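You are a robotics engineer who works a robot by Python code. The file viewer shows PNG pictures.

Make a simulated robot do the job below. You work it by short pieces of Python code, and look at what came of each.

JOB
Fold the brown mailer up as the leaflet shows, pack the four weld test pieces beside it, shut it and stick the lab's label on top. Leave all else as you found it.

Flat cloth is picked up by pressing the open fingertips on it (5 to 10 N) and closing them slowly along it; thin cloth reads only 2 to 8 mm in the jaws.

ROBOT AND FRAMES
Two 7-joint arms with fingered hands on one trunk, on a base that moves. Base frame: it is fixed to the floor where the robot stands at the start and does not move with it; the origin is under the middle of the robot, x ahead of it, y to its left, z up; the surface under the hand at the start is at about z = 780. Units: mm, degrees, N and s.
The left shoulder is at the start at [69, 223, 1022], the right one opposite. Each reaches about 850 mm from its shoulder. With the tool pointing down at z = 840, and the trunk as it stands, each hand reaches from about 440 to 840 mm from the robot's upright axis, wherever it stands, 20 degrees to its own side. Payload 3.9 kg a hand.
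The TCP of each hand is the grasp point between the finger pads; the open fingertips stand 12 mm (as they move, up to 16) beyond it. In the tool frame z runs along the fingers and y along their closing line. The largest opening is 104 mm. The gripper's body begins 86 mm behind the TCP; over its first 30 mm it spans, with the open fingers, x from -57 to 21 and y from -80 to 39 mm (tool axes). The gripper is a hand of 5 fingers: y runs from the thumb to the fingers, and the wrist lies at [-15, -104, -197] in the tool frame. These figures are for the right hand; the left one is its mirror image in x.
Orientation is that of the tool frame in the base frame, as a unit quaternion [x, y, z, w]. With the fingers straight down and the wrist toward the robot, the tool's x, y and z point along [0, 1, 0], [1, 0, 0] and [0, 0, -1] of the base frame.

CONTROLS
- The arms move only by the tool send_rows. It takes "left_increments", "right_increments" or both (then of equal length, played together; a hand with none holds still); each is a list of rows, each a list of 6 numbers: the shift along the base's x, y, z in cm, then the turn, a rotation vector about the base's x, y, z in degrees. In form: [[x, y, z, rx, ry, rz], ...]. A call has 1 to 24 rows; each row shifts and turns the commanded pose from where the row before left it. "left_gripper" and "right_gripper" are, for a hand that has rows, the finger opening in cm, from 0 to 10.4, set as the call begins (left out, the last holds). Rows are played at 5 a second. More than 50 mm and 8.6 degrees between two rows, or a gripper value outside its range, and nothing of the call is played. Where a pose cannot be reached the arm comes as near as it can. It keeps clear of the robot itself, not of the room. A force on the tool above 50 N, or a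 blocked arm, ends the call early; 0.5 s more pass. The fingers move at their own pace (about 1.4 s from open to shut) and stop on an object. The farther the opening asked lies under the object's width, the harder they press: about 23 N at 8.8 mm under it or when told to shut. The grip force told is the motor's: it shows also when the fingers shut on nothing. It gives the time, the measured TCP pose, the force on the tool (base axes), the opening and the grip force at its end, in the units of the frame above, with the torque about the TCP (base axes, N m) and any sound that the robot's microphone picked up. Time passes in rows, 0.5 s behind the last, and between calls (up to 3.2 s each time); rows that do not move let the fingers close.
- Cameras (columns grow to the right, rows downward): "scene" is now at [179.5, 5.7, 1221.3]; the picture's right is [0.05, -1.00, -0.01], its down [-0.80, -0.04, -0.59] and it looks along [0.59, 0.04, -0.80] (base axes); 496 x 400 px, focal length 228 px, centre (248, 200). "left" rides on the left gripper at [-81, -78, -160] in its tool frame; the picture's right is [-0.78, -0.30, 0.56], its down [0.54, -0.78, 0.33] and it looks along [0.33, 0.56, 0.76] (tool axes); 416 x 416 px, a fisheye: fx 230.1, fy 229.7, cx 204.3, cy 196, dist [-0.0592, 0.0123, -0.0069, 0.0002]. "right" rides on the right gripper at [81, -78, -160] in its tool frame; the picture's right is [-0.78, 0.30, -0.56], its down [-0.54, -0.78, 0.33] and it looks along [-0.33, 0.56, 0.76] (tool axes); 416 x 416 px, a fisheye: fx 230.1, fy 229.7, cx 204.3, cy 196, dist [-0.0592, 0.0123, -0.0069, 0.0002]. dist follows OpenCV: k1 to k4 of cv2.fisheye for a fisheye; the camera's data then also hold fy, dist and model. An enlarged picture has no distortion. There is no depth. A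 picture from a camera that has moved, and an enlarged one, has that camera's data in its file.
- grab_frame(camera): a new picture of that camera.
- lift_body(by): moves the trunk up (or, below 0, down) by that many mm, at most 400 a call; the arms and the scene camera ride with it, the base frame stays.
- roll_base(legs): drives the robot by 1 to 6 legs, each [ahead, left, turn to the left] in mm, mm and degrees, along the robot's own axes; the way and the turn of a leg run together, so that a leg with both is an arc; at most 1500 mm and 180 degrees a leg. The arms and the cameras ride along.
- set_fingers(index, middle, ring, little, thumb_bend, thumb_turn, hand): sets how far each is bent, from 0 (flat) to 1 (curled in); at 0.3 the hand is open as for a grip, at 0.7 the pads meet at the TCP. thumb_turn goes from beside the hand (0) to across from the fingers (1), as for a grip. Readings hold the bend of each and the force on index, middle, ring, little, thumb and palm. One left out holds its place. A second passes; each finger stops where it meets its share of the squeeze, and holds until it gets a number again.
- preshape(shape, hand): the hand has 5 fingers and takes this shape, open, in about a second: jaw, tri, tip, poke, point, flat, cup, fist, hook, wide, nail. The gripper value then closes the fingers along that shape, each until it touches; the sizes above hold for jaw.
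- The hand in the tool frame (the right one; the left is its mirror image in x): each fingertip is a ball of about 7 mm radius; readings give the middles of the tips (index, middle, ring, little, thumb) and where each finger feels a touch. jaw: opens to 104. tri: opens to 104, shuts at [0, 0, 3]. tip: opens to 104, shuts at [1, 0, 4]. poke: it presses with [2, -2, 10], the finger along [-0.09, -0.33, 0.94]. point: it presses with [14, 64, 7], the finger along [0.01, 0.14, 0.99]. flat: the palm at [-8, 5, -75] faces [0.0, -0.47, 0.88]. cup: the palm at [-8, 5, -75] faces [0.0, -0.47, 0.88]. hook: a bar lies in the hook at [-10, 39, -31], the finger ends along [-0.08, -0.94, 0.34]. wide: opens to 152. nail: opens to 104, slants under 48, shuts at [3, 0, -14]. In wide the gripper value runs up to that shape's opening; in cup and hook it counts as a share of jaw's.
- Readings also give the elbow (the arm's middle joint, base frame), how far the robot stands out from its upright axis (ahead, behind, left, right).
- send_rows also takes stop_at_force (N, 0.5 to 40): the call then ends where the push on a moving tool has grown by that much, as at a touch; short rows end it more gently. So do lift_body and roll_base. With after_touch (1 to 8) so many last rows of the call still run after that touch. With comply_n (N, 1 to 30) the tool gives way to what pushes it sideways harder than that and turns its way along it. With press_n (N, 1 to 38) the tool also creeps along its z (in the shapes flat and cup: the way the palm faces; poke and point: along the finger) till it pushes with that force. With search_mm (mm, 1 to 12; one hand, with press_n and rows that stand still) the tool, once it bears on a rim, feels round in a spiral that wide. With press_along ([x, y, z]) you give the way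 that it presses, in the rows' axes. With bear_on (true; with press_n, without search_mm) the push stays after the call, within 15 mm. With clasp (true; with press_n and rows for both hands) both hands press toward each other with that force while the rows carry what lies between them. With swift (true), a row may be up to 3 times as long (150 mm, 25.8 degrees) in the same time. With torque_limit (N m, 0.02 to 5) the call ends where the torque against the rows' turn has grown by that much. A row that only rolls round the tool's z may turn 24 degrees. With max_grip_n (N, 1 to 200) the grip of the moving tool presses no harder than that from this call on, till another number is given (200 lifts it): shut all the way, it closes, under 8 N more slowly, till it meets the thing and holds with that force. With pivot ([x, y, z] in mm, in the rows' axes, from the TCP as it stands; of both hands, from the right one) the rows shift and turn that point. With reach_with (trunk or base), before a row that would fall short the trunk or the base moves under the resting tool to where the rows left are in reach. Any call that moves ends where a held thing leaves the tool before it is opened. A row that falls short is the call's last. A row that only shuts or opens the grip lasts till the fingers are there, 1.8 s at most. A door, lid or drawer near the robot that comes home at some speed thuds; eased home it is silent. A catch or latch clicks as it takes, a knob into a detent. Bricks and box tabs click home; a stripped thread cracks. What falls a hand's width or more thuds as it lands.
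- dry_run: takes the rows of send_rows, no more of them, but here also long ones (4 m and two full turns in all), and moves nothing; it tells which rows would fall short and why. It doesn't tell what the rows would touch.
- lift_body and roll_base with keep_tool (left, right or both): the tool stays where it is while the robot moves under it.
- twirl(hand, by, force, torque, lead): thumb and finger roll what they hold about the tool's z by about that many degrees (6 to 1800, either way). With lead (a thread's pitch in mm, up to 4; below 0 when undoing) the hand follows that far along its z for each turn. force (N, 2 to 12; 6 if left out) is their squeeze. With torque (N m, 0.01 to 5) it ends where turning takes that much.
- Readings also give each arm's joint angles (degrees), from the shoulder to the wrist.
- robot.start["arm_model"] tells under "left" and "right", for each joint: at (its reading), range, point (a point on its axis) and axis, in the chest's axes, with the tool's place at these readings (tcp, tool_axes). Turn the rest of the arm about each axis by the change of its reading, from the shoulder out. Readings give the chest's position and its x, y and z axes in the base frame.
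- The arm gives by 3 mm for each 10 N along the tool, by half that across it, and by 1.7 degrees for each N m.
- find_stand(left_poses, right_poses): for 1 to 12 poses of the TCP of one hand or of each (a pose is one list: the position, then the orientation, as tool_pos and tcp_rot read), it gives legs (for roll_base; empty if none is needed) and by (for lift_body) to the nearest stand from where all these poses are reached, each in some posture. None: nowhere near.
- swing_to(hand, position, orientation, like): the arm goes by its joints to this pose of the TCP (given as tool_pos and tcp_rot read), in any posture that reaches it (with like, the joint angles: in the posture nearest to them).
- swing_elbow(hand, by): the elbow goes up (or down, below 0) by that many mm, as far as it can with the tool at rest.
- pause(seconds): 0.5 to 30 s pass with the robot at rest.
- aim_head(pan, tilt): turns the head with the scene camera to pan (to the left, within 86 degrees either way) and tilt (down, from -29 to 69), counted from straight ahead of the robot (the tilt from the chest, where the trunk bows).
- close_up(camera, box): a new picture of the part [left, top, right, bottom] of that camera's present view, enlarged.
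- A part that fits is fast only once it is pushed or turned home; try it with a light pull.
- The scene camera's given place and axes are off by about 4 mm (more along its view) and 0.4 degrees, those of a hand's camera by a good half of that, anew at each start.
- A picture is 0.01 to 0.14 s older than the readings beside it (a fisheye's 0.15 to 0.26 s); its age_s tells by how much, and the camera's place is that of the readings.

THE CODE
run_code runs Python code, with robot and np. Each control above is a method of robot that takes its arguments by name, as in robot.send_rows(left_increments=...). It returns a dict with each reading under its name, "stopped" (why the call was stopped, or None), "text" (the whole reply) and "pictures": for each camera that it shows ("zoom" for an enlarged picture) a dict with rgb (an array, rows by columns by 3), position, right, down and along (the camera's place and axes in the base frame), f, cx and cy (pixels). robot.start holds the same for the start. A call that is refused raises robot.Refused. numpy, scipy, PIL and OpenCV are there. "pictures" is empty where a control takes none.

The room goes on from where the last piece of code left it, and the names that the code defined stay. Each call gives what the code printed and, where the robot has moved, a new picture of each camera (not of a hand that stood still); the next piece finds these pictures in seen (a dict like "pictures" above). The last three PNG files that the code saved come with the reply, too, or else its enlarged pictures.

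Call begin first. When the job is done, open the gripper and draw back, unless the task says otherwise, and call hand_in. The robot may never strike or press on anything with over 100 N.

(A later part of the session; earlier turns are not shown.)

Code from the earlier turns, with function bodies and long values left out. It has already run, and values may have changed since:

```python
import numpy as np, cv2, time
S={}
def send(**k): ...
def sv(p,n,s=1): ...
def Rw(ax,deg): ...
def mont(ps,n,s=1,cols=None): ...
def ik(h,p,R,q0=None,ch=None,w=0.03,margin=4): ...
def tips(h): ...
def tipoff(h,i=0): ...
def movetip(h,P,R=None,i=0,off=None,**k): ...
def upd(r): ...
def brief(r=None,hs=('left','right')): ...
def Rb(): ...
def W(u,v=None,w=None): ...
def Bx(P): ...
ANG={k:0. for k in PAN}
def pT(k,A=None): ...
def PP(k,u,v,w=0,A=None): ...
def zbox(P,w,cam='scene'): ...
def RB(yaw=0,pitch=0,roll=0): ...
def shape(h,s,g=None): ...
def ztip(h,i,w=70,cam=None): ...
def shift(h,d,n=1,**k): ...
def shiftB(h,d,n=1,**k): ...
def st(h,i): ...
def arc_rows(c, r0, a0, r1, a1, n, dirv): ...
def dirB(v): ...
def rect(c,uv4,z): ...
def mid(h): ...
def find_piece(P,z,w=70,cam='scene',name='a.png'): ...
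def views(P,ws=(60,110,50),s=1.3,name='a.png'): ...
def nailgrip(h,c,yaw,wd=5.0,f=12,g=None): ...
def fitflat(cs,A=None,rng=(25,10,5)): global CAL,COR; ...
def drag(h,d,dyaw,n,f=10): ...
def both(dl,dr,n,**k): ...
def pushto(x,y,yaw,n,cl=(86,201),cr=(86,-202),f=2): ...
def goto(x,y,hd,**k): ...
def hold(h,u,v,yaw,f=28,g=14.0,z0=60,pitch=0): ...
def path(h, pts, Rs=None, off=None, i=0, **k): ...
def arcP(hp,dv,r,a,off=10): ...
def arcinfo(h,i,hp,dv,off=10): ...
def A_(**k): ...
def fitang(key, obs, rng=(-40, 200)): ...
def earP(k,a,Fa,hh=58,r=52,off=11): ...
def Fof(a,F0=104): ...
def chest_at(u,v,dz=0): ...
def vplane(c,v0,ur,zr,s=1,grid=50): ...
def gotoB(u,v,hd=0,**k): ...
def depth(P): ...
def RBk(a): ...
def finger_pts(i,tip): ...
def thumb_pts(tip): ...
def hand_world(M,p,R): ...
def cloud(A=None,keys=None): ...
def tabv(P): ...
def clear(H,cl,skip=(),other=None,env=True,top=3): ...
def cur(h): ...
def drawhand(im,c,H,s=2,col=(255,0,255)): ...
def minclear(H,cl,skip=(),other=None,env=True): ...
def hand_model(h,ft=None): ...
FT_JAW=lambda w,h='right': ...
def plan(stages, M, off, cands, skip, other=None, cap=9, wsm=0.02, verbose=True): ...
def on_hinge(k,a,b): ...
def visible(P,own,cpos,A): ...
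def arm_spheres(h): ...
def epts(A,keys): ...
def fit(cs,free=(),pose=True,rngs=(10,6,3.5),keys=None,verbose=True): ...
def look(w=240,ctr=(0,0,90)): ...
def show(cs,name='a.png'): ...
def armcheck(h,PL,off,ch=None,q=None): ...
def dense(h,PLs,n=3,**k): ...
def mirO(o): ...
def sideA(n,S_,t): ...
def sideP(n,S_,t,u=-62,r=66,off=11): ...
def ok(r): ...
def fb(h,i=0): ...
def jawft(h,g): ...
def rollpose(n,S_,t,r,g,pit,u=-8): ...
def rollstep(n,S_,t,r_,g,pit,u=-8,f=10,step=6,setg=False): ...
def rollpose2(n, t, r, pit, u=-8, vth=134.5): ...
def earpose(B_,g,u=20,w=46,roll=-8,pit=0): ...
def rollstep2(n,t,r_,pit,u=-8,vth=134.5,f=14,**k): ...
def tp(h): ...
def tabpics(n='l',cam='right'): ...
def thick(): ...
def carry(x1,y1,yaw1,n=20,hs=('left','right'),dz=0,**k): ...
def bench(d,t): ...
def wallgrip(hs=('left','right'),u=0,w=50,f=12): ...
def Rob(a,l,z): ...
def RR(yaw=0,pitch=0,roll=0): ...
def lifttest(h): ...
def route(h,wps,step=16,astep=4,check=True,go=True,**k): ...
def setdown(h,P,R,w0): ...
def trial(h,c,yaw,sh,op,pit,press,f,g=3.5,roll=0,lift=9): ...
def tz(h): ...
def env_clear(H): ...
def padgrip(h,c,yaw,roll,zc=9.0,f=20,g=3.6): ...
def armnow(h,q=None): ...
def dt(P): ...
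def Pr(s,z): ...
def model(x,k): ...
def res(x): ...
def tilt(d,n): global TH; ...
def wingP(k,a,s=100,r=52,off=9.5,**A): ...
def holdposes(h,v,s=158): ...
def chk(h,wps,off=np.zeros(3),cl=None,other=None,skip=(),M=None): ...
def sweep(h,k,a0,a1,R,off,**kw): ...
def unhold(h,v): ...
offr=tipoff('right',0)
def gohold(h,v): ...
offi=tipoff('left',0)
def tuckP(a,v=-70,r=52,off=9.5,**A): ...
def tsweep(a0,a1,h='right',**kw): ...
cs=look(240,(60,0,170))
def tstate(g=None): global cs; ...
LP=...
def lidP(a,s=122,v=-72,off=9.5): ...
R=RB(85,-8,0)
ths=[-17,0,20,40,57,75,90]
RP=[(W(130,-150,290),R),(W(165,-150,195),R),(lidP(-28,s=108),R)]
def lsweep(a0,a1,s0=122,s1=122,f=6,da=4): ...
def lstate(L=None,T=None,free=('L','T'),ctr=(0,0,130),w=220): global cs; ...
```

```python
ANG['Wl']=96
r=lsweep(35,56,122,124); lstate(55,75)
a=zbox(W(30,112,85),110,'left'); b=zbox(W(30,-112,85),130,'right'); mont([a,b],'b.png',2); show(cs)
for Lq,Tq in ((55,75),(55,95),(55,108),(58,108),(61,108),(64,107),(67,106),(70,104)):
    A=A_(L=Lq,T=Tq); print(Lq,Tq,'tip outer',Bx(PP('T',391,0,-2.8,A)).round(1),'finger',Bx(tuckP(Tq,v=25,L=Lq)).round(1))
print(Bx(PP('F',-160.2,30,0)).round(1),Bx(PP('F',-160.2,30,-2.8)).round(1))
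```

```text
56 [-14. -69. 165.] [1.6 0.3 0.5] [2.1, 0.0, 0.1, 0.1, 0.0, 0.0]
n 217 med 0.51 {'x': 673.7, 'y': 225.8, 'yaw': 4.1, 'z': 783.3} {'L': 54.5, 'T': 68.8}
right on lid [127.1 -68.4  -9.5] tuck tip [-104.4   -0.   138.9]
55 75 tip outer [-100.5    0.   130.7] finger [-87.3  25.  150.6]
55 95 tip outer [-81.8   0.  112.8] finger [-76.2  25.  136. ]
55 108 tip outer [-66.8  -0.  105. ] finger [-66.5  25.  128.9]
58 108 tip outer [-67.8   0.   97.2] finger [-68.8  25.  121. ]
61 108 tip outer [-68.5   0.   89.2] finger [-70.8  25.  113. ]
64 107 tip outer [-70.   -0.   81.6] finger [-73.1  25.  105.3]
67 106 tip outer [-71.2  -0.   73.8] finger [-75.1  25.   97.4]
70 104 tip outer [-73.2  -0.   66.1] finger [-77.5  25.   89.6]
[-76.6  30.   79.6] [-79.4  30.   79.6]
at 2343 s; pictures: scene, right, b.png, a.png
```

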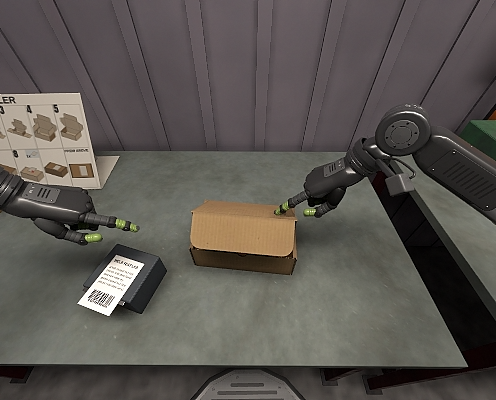

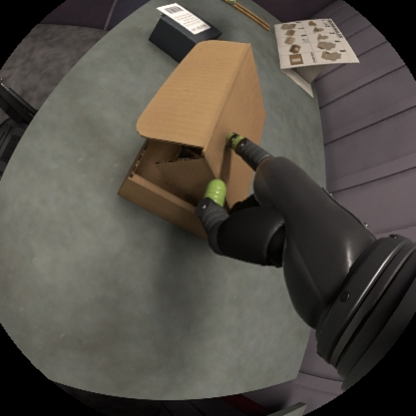

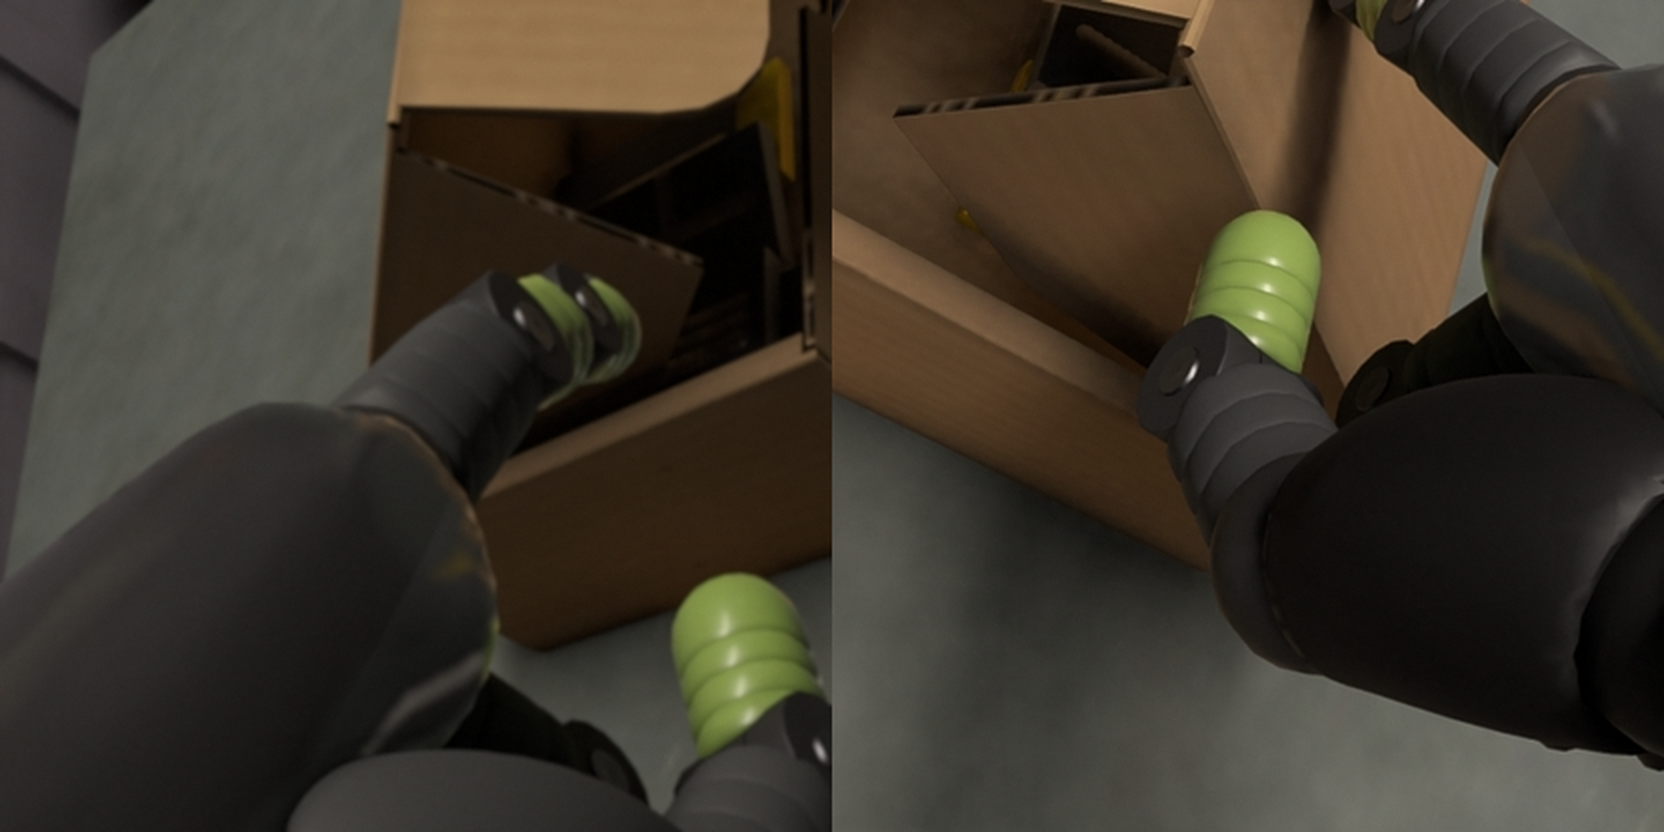

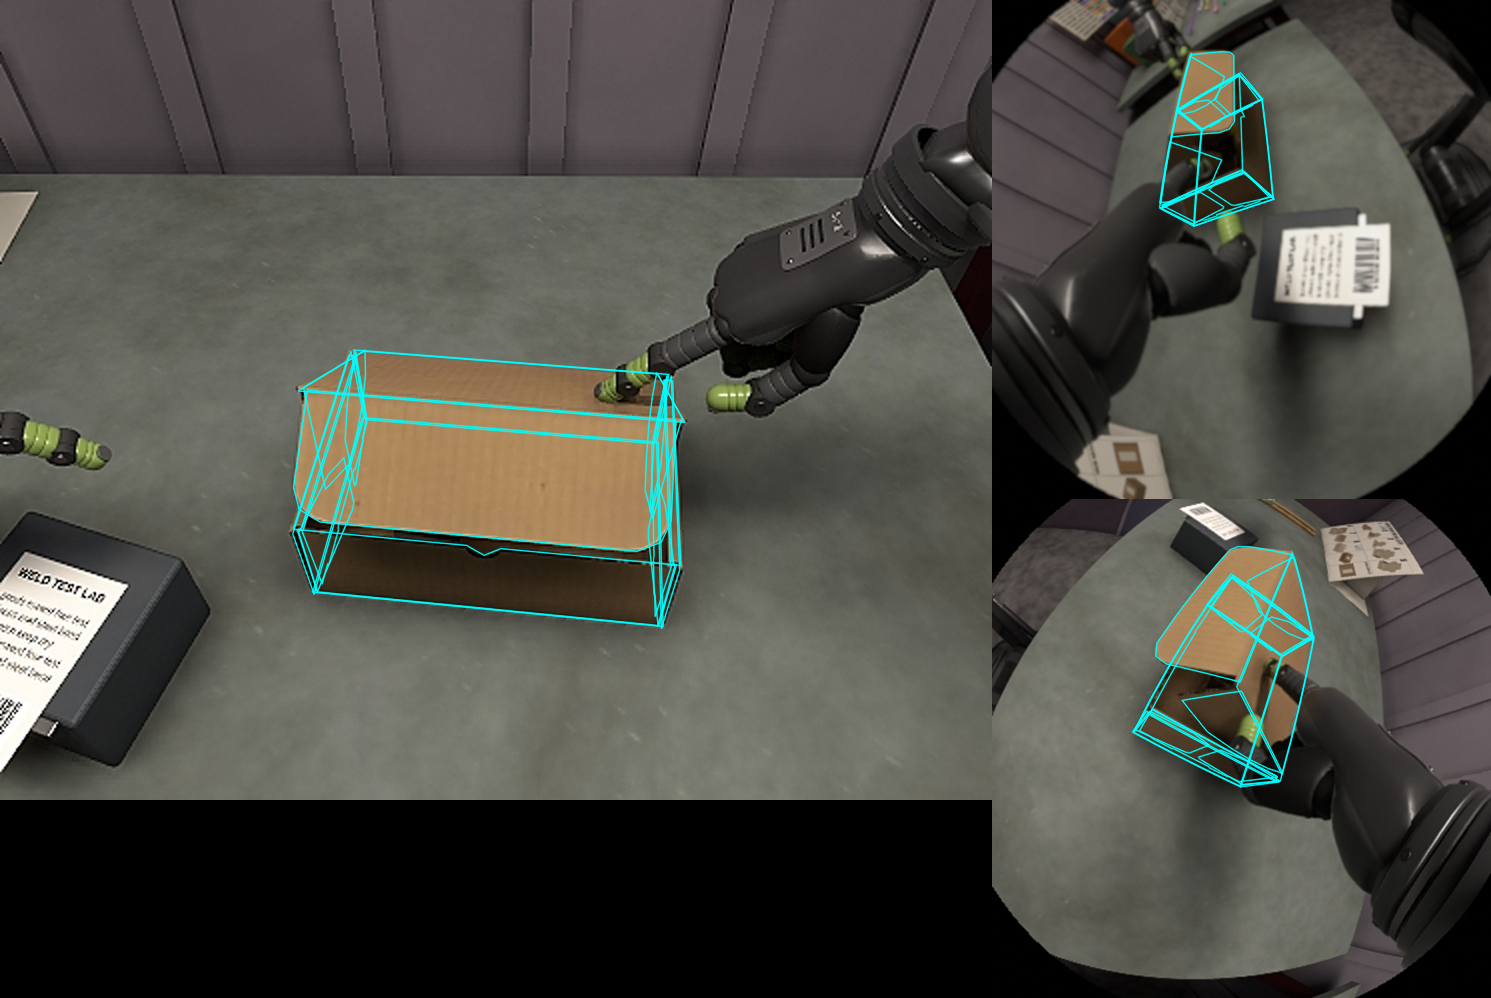

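```python
ST=[(55,50),(55,75),(55,95),(56,108),(61,108),(64,107),(68,106)]
CL=[cloud(A_(L=a,T=max(b,69))) for a,b in ST]; Ml=hand_model('left'); offi=tipoff('left',0); Hr=cur('right'); out=[]
for yaw in (-65,-55,-45,-35):
  for pit in (-10,0,10):
    for roll in (0,-15):
        Rl=RB(yaw,pit,roll); m=min(minclear(hand_world(Ml,tuckP(b,v=10,r=50,L=a)-Rl.apply(offi),Rl),c_,(3,)) for (a,b),c_ in zip(ST,CL))
        q0,e0=ik('left',tuckP(50,v=10,r=50,L=55)-Rl.apply(offi),Rl); q1,e1=ik('left',tuckP(106,v=10,r=50,L=68)-Rl.apply(offi),Rl)
        out.append((round(float(m),1),yaw,pit,roll,int(q0[3]),e0,q1.round().tolist(),e1))
for o in sorted(out,reverse=True)[:12]: print(o)
```

```text
(7.6, -35, 10, 0, 140, 49.6, [29.0, 47.0, -46.0, 140.0, 34.0, -68.0, 28.0], 17.3)
(6.5, -45, 10, 0, 140, 24.2, [34.0, 55.0, -49.0, 138.0, 46.0, -58.0, 19.0], 0.1)
(5.7, -35, 0, 0, 140, 30.6, [47.0, 47.0, -56.0, 140.0, 45.0, -81.0, 36.0], 9.9)
(5.6, -35, 10, -15, 140, 30.2, [26.0, 53.0, -43.0, 139.0, 47.0, -58.0, 31.0], 0.1)
(5.1, -45, 0, 0, 140, 10.4, [51.0, 53.0, -58.0, 138.0, 54.0, -71.0, 24.0], 0.0)
(4.3, -45, 10, -15, 140, 0.6, [40.0, 60.0, -54.0, 132.0, 64.0, -47.0, 18.0], 0.1)
(3.7, -35, -10, 0, 140, 4.0, [62.0, 44.0, -64.0, 138.0, 57.0, -88.0, 42.0], 0.0)
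(3.5, -35, 0, -15, 140, 10.9, [46.0, 54.0, -55.0, 137.0, 59.0, -65.0, 36.0], 0.0)
(3.3, -45, -10, 0, 137, 0.0, [64.0, 48.0, -65.0, 134.0, 64.0, -81.0, 28.0], 0.0)
(2.6, -55, 10, 0, 138, 0.0, [45.0, 59.0, -57.0, 132.0, 62.0, -50.0, 3.0], 0.0)
(2.3, -45, 0, -15, 136, 0.0, [55.0, 57.0, -62.0, 130.0, 73.0, -58.0, 20.0], 0.0)
(1.5, -35, -10, -15, 136, 0.0, [61.0, 52.0, -64.0, 132.0, 72.0, -72.0, 36.0], 0.0)
at 2343 s; pictures: none, as the robot has not moved
```

```python
r=upd(robot.roll_base(legs=[[-75,0,0]],keep_tool='right')); brief(r,('right',)); upd(robot.aim_head(pan=0,tilt=42))
lstate(55,69); armnow('left'); armnow('right')
Rl=RB(-45,10,0)
LP=[(W(-175,110,190),RB(-52,8,0)),(W(-135,25,175),Rl),(tuckP(52,v=10,r=50),Rl)]
chk('left',LP,offi,other=cur('right'))
chk('left',[(tuckP(b,v=10,r=50,L=a),Rl) for a,b in ST],offi,CL,cur('right'),(3,))
q,e=ik('left',tuckP(106,v=10,r=50,L=68)-Rl.apply(offi),Rl); armnow('left',q)
```

```text
right pos [677.7  56.1 935.4] tip [675.  156.7 947.3] F [0.0, -1.0, 1.0] gap 53.0 ff [1.1, 0.0, 0.0, 0.0, 0.0, 0.0] J [78, 40, -60, 88, 93, -85, -35] touch [array([671.8, 155.8, 942.8]), None, None, None, None]
n 213 med 0.5 {'x': 673.0, 'y': 226.1, 'yaw': 4.2, 'z': 783.3} {'L': 51.2, 'T': 72.3}
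right on lid [124.7 -69.6  -4.6] tuck tip [-98.6   0.  145.7]
left [ 70.  83. -58. 114. 117. -72. -49.] [ 128.  678. 1108.] {'table': 305, 'neigh': 707, 'disp': 249}
right [ 78.  40. -59.  88.  93. -85. -35.] [ 499. -238. 1056.] {'table': 220, 'neigh': 136, 'disp': 488}
[-175.  110.  190.] [('t3-disp', 105.8), ('t2-disp', 105.9), ('r1-disp', 108.4)] [ 66.  87. -62. 136.  98. -47. -13.] 0.0
[-135.   25.  175.] [('r1-disp', 107.3), ('l1-disp', 113.2), ('l2-disp', 119.5)] [ 63.  65. -62. 140.  64. -55.  24.] 0.0
[-85.  10. 183.] [('i3-T', 17.5), ('i3-o_i3', 97.6), ('l2-disp', 121.7)] [ 68.  56. -63. 130.  66. -58.  21.] 0.0
[-91.  10. 173.] [('i3-o_i3', 101.0), ('l2-disp', 120.8), ('t2-table', 158.6)] [ 58.  54. -54. 131.  63. -62.  19.] 0.0
[-86.  10. 152.] [('i2-T', 13.8), ('r1-T', 17.2), ('r2-T', 18.2)] [ 56.  54. -56. 129.  61. -59.  17.] 0.0
[-75.  10. 138.] [('i2-T', 11.6), ('l1-T', 23.7), ('l2-T', 24.7)] [ 55.  53. -57. 127.  60. -57.  16.] 0.0
[-67.  10. 128.] [('i2-T', 9.2), ('l2-disp', 82.6), ('i3-o_i3', 91.4)] [ 54.  52. -57. 124.  59. -56.  14.] 0.0
[-70.  10. 115.] [('i2-T', 8.3), ('palm-T', 23.7), ('i1-T', 24.1)] [ 52.  52. -58. 125.  57. -55.  14.] 0.0
[-73.  10. 107.] [('i2-T', 7.9), ('palm-T', 22.3), ('l1-T', 22.9)] [ 51.  53. -58. 125.  56. -54.  14.] 0.0
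[-75.  10.  97.] [('i2-T', 7.3), ('palm-T', 20.1), ('l1-T', 21.1)] [ 50.  53. -59. 124.  55. -52.  14.] 0.0
left [ 46.  51. -54. 124.  55. -55.  12.] [239. 618. 964.] {'table': 146, 'neigh': 668, 'disp': 103}
at 2348 s; pictures: scene, left, 2840_zoom.png
```

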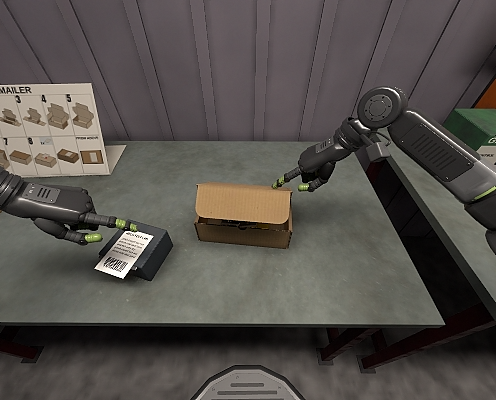

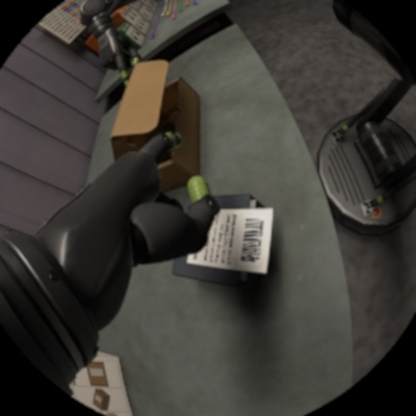

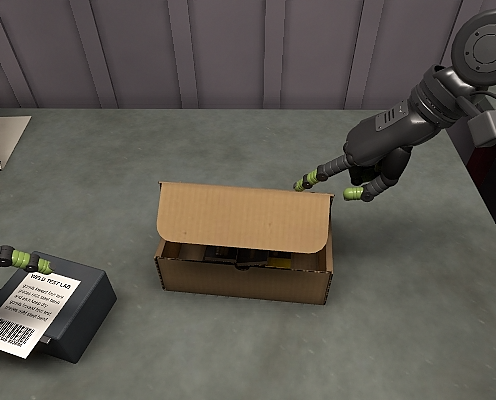

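```python
LP=[(W(-165,110,190),RB(-55,6,0)),(W(-122,25,175),Rl),(tuckP(52,v=10,r=50,L=55),Rl)]
for P,R_ in LP: ok(movetip('left',P,R_,off=offi,v=False,step=16,astep=4))
r=lsweep(54,58,124,124); lstate(55,72)
def tpush(a0,a1,Lq,f=8):
    n=max(2,int(abs(a1-a0)/5)); pts=[tuckP(a,v=10,r=50,L=Lq) for a in np.linspace(a0,a1,n+1)[1:]]
    r=path('left',pts,[Rl]*n,off=offi,stop_at_force=f); print(a1,Bx(tips('left')[0]).round(),Rb().inv().apply(S['left_force']).round(1),S['left_finger forces'],S['right_finger forces']); return r
tpush(52,95,ANG['L']); lstate(None,92); show(cs)
Rt,tt=pT('T'); print((Rt.T@(Bx(tips('left')[0])-tt)-[316.4,0,0]).round(1))
```

```text
58 [-17. -70. 159.] [ 1.4 -0.7 -0.1] [1.5, 0.0, 0.1, 0.0, 0.0, 0.0]
n 174 med 0.43 {'x': 673.0, 'y': 225.8, 'yaw': 4.0, 'z': 783.3} {'L': 57.1, 'T': 70.2}
right on lid [127.  -70.2  -7.5] tuck tip [-105.9    0.   129. ]
95 [-78.  10. 134.] [-2.1  0.   1.8] [2.7, 0.1, 0.0, 0.1, 0.1, 0.1] [0.1, 0.0, 0.0, 0.0, 0.0, 0.0]
n 177 med 0.62 {'x': 673.1, 'y': 225.4, 'yaw': 3.8, 'z': 783.3} {'L': 57.4, 'T': 89.2}
right on lid [126.9 -70.1  -9.1] tuck tip [-89.2   0.  110.1]
[48.7 10.3 -7.2]
at 2357 s; pictures: scene, right, left, a.png
```

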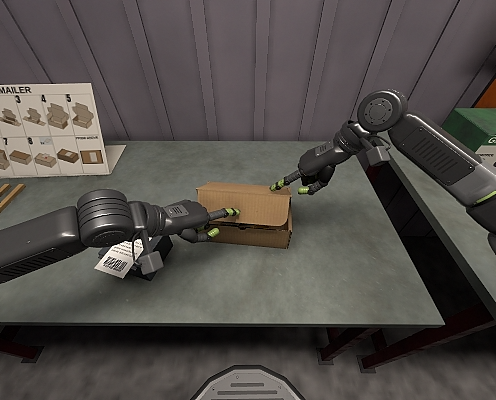

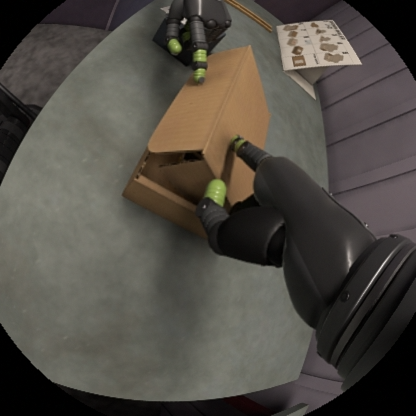

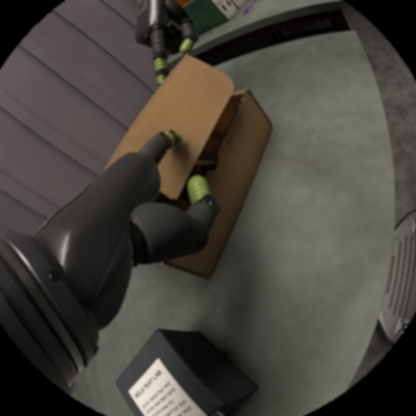

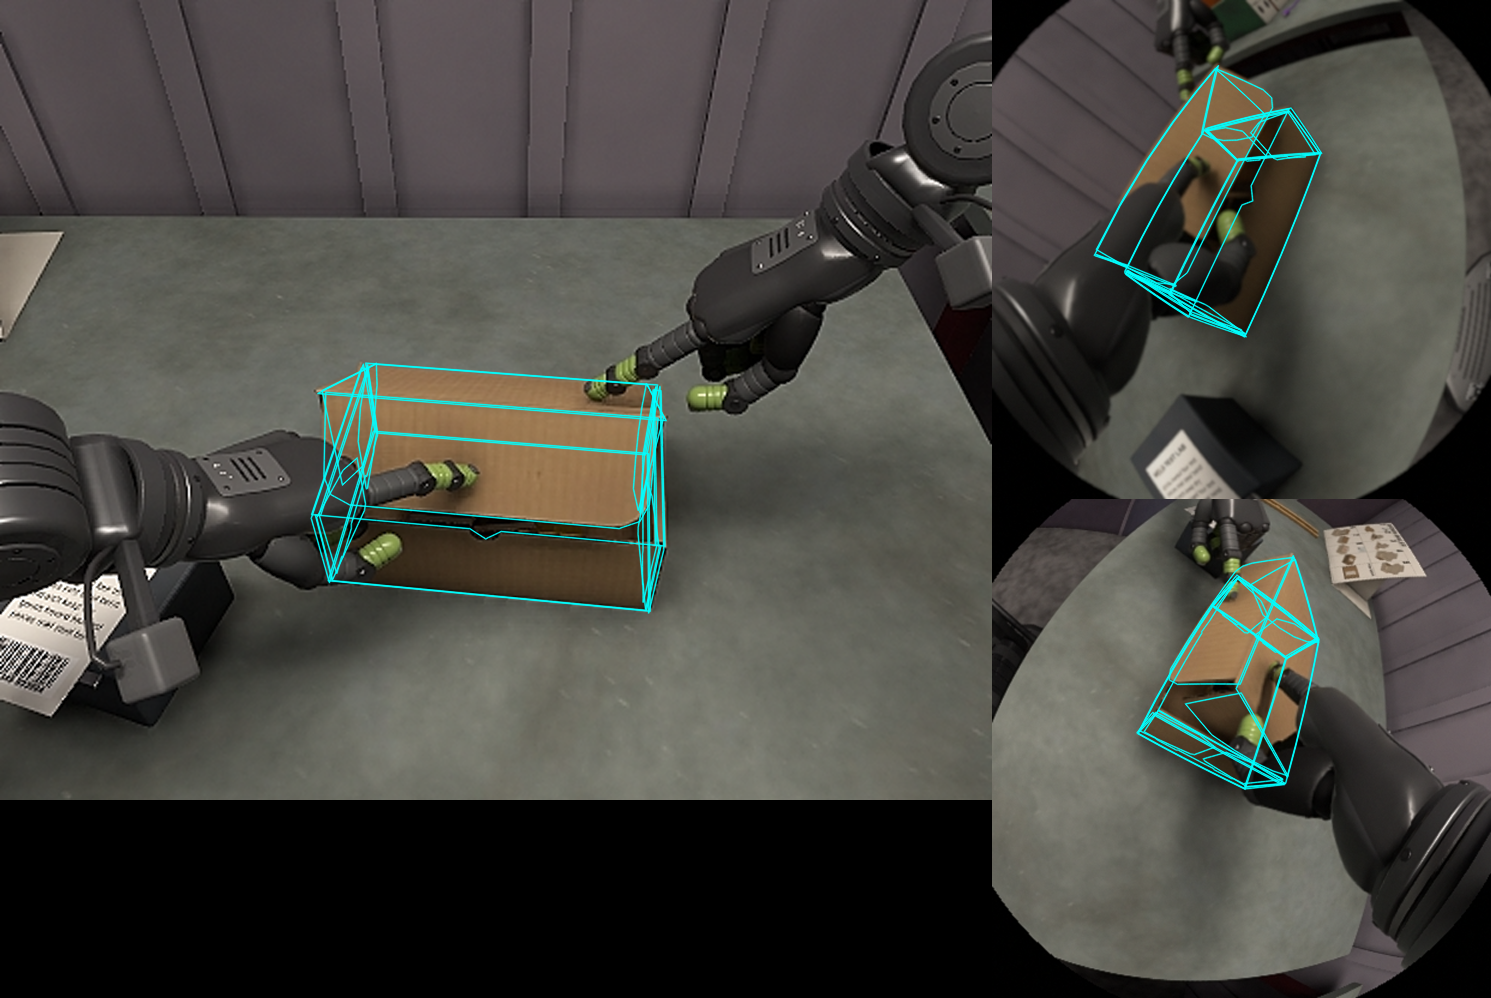

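```python
tpush(95,112,57.4); lstate(None,105); show(cs)
Rt,tt=pT('T'); print((Rt.T@(Bx(tips('left')[0])-tt)-[316.4,0,0]).round(1))
a=zbox(W(-75,-100,95),110,'right'); b=zbox(W(-75,-40,90),130,'left'); mont([a,b],'b.png',2)
```

```text
112 [-63.   8. 131.] [-4.2  1.4  0.6] [4.2, 0.0, 0.0, 0.0, 0.0, 0.0] [0.6, 0.1, 0.0, 0.1, 0.0, 0.0]
n 206 med 0.78 {'x': 674.4, 'y': 225.7, 'yaw': 4.3, 'z': 783.3} {'L': 55.6, 'T': 108.1}
right on lid [129.9 -67.4  -4.8] tuck tip [-66.9  -0.  103.6]
[47.8  8.7 -9.4]
at 2358 s; pictures: scene, left, a.png, b.png
```

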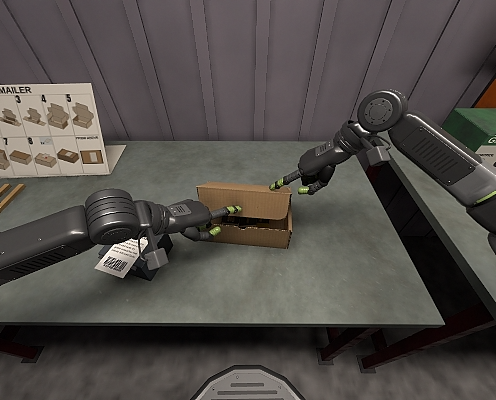

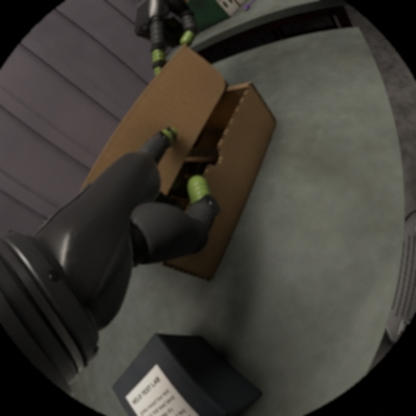

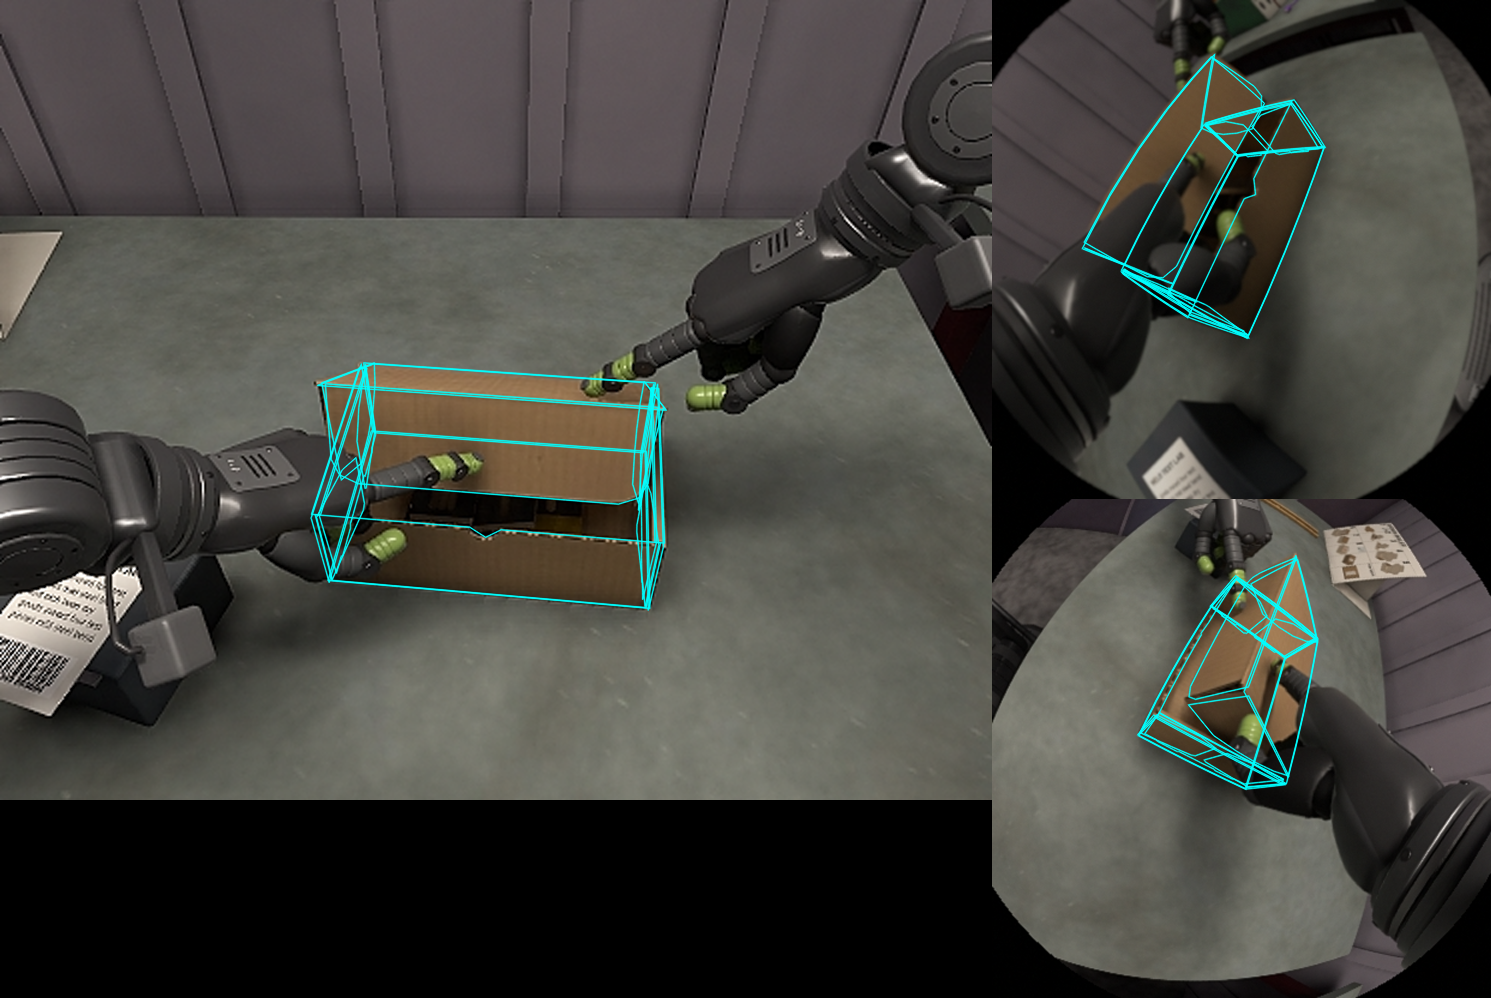

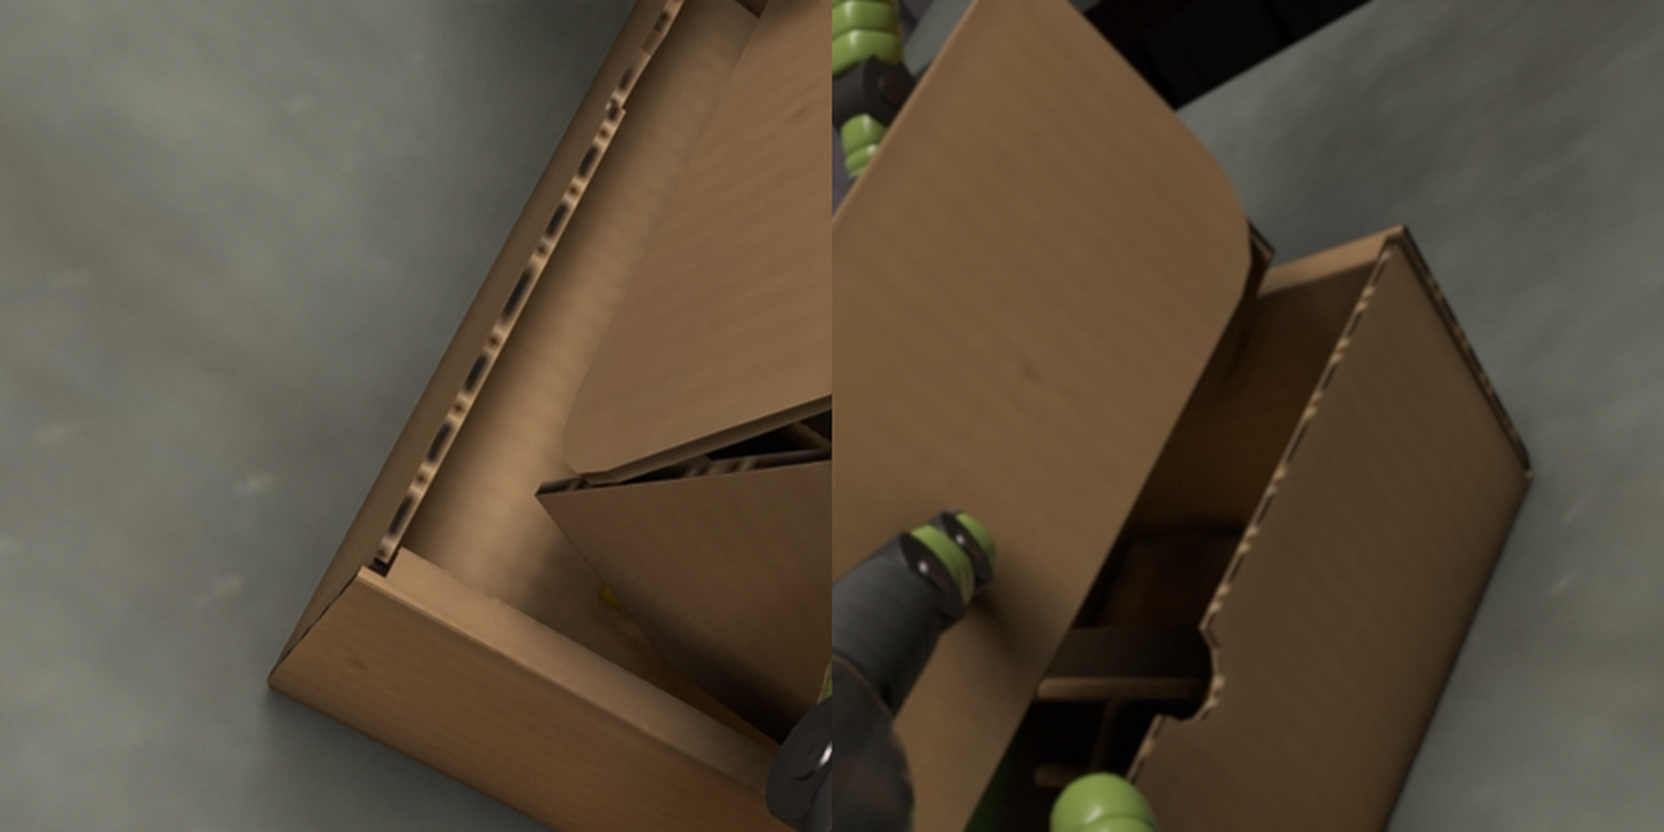

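```python
Hg=PP('L',161.19,0,-1); axv=Rb().apply([0,-1,0]); n=7; rows={}
for hh in ('left','right'):
    P0=tips(hh)[0]; prev=P0; rr=[]
    for t in np.linspace(0,1,n+1)[1:]:
        P=Hg+Rw(axv,(14 if hh=='left' else 15.5)*t).apply(P0-Hg)+(Rb().apply([-3.5*t,0,1.5*t]) if hh=='left' else 0); rr.append([*map(float,(P-prev)/10),0.,0.,0.]); prev=P
    rows[hh+'_increments']=rr; print(hh,Bx(prev).round(1))
r=send(**rows,stop_at_force=6); brief(r,()); print(S['left_finger forces'],S['right_finger forces'],Bx(tips('left')[0]).round(1))
lstate(69,105); show(cs)
a=zbox(W(-75,-100,85),130,'right'); b=zbox(W(-75,-40,85),150,'left'); mont([a,b],'b.png',2)
```

```text
left [-75.9   8.7  95.3]
right [-36.6 -67.4 131.3]
[3.3, 0.0, 0.0, 0.1, 0.1, 0.0] [2.6, 0.1, 0.0, 0.1, 0.0, 0.1] [-76.9   6.3  90.6]
n 127 med 0.6 {'x': 674.0, 'y': 225.1, 'yaw': 4.3, 'z': 783.3} {'L': 75.3, 'T': 107.9}
right on lid [126.9 -69.6 -16.3] tuck tip [-66.2  -0.   51.7]
at 2361 s; pictures: scene, right, left, a.png, b.png
```

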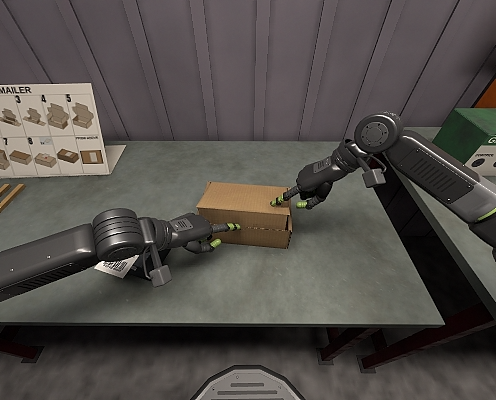

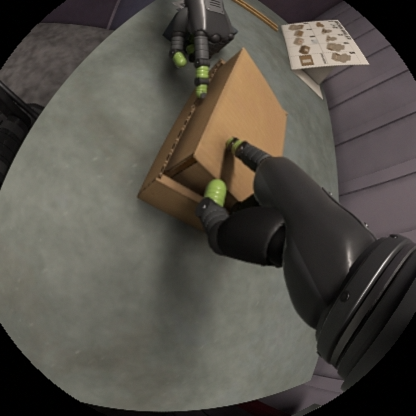

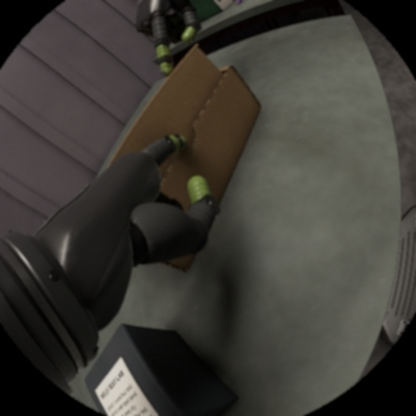

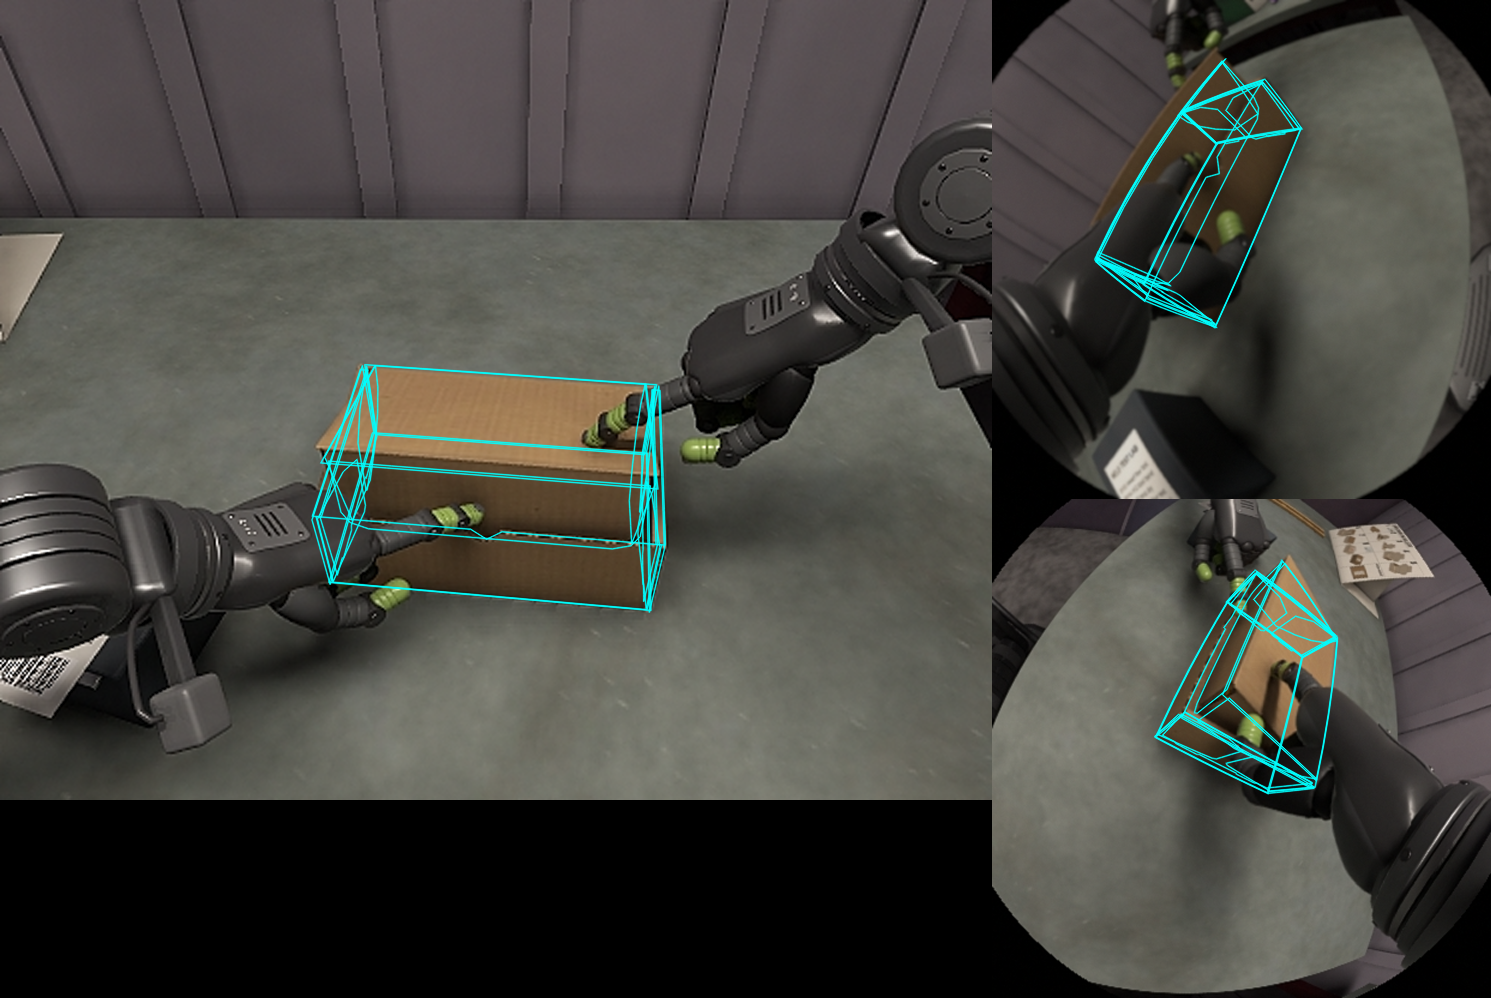

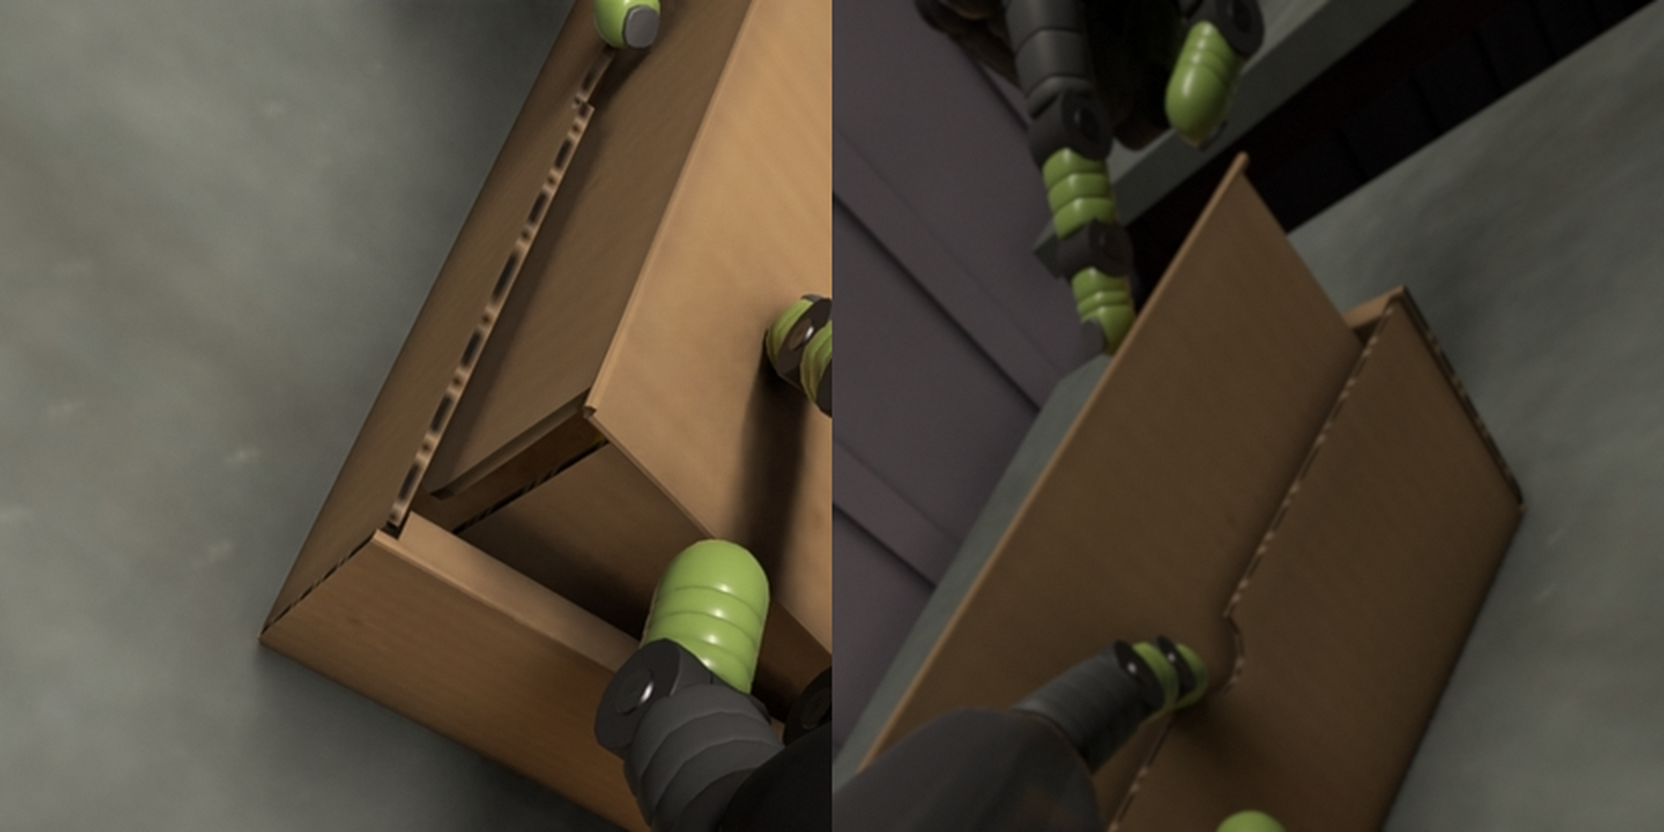

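```python
ANG.update(L=70,T=103)
r=shift('left',Rb().apply([-25,12,6]),4); r=shift('left',Rb().apply([-15,35,25]),3); brief(r,())
r=lsweep(73,83,126,128,f=10,da=2); r=lsweep(83,91,128,130,f=10,da=1.5)
lstate(88,90,ctr=(0,0,60),w=170); sv(cs[0],'a.png',2)
a=zbox(W(-60,-100,85),150,'right'); b=zbox(W(-75,0,85),220,'left'); mont([a,b],'b.png',2)
```

```text
83 [-42. -69. 114.] [-0.2  0.   1.8] [1.5, 0.0, 0.0, 0.0, 0.0, 0.0]
91 [-48. -77.  91.] [0.1 2.  1.4] [2.2, 0.0, 0.1, 0.1, 0.0, 0.1]
n 163 med 0.26 {'x': 676.2, 'y': 224.7, 'yaw': 4.0, 'z': 783.3} {'L': 94.0, 'T': 79.3}
right on lid [132.9 -76.6 -15.2] tuck tip [-85.7   0.    2.9]
at 2367 s; pictures: scene, right, left, a.png, b.png
```

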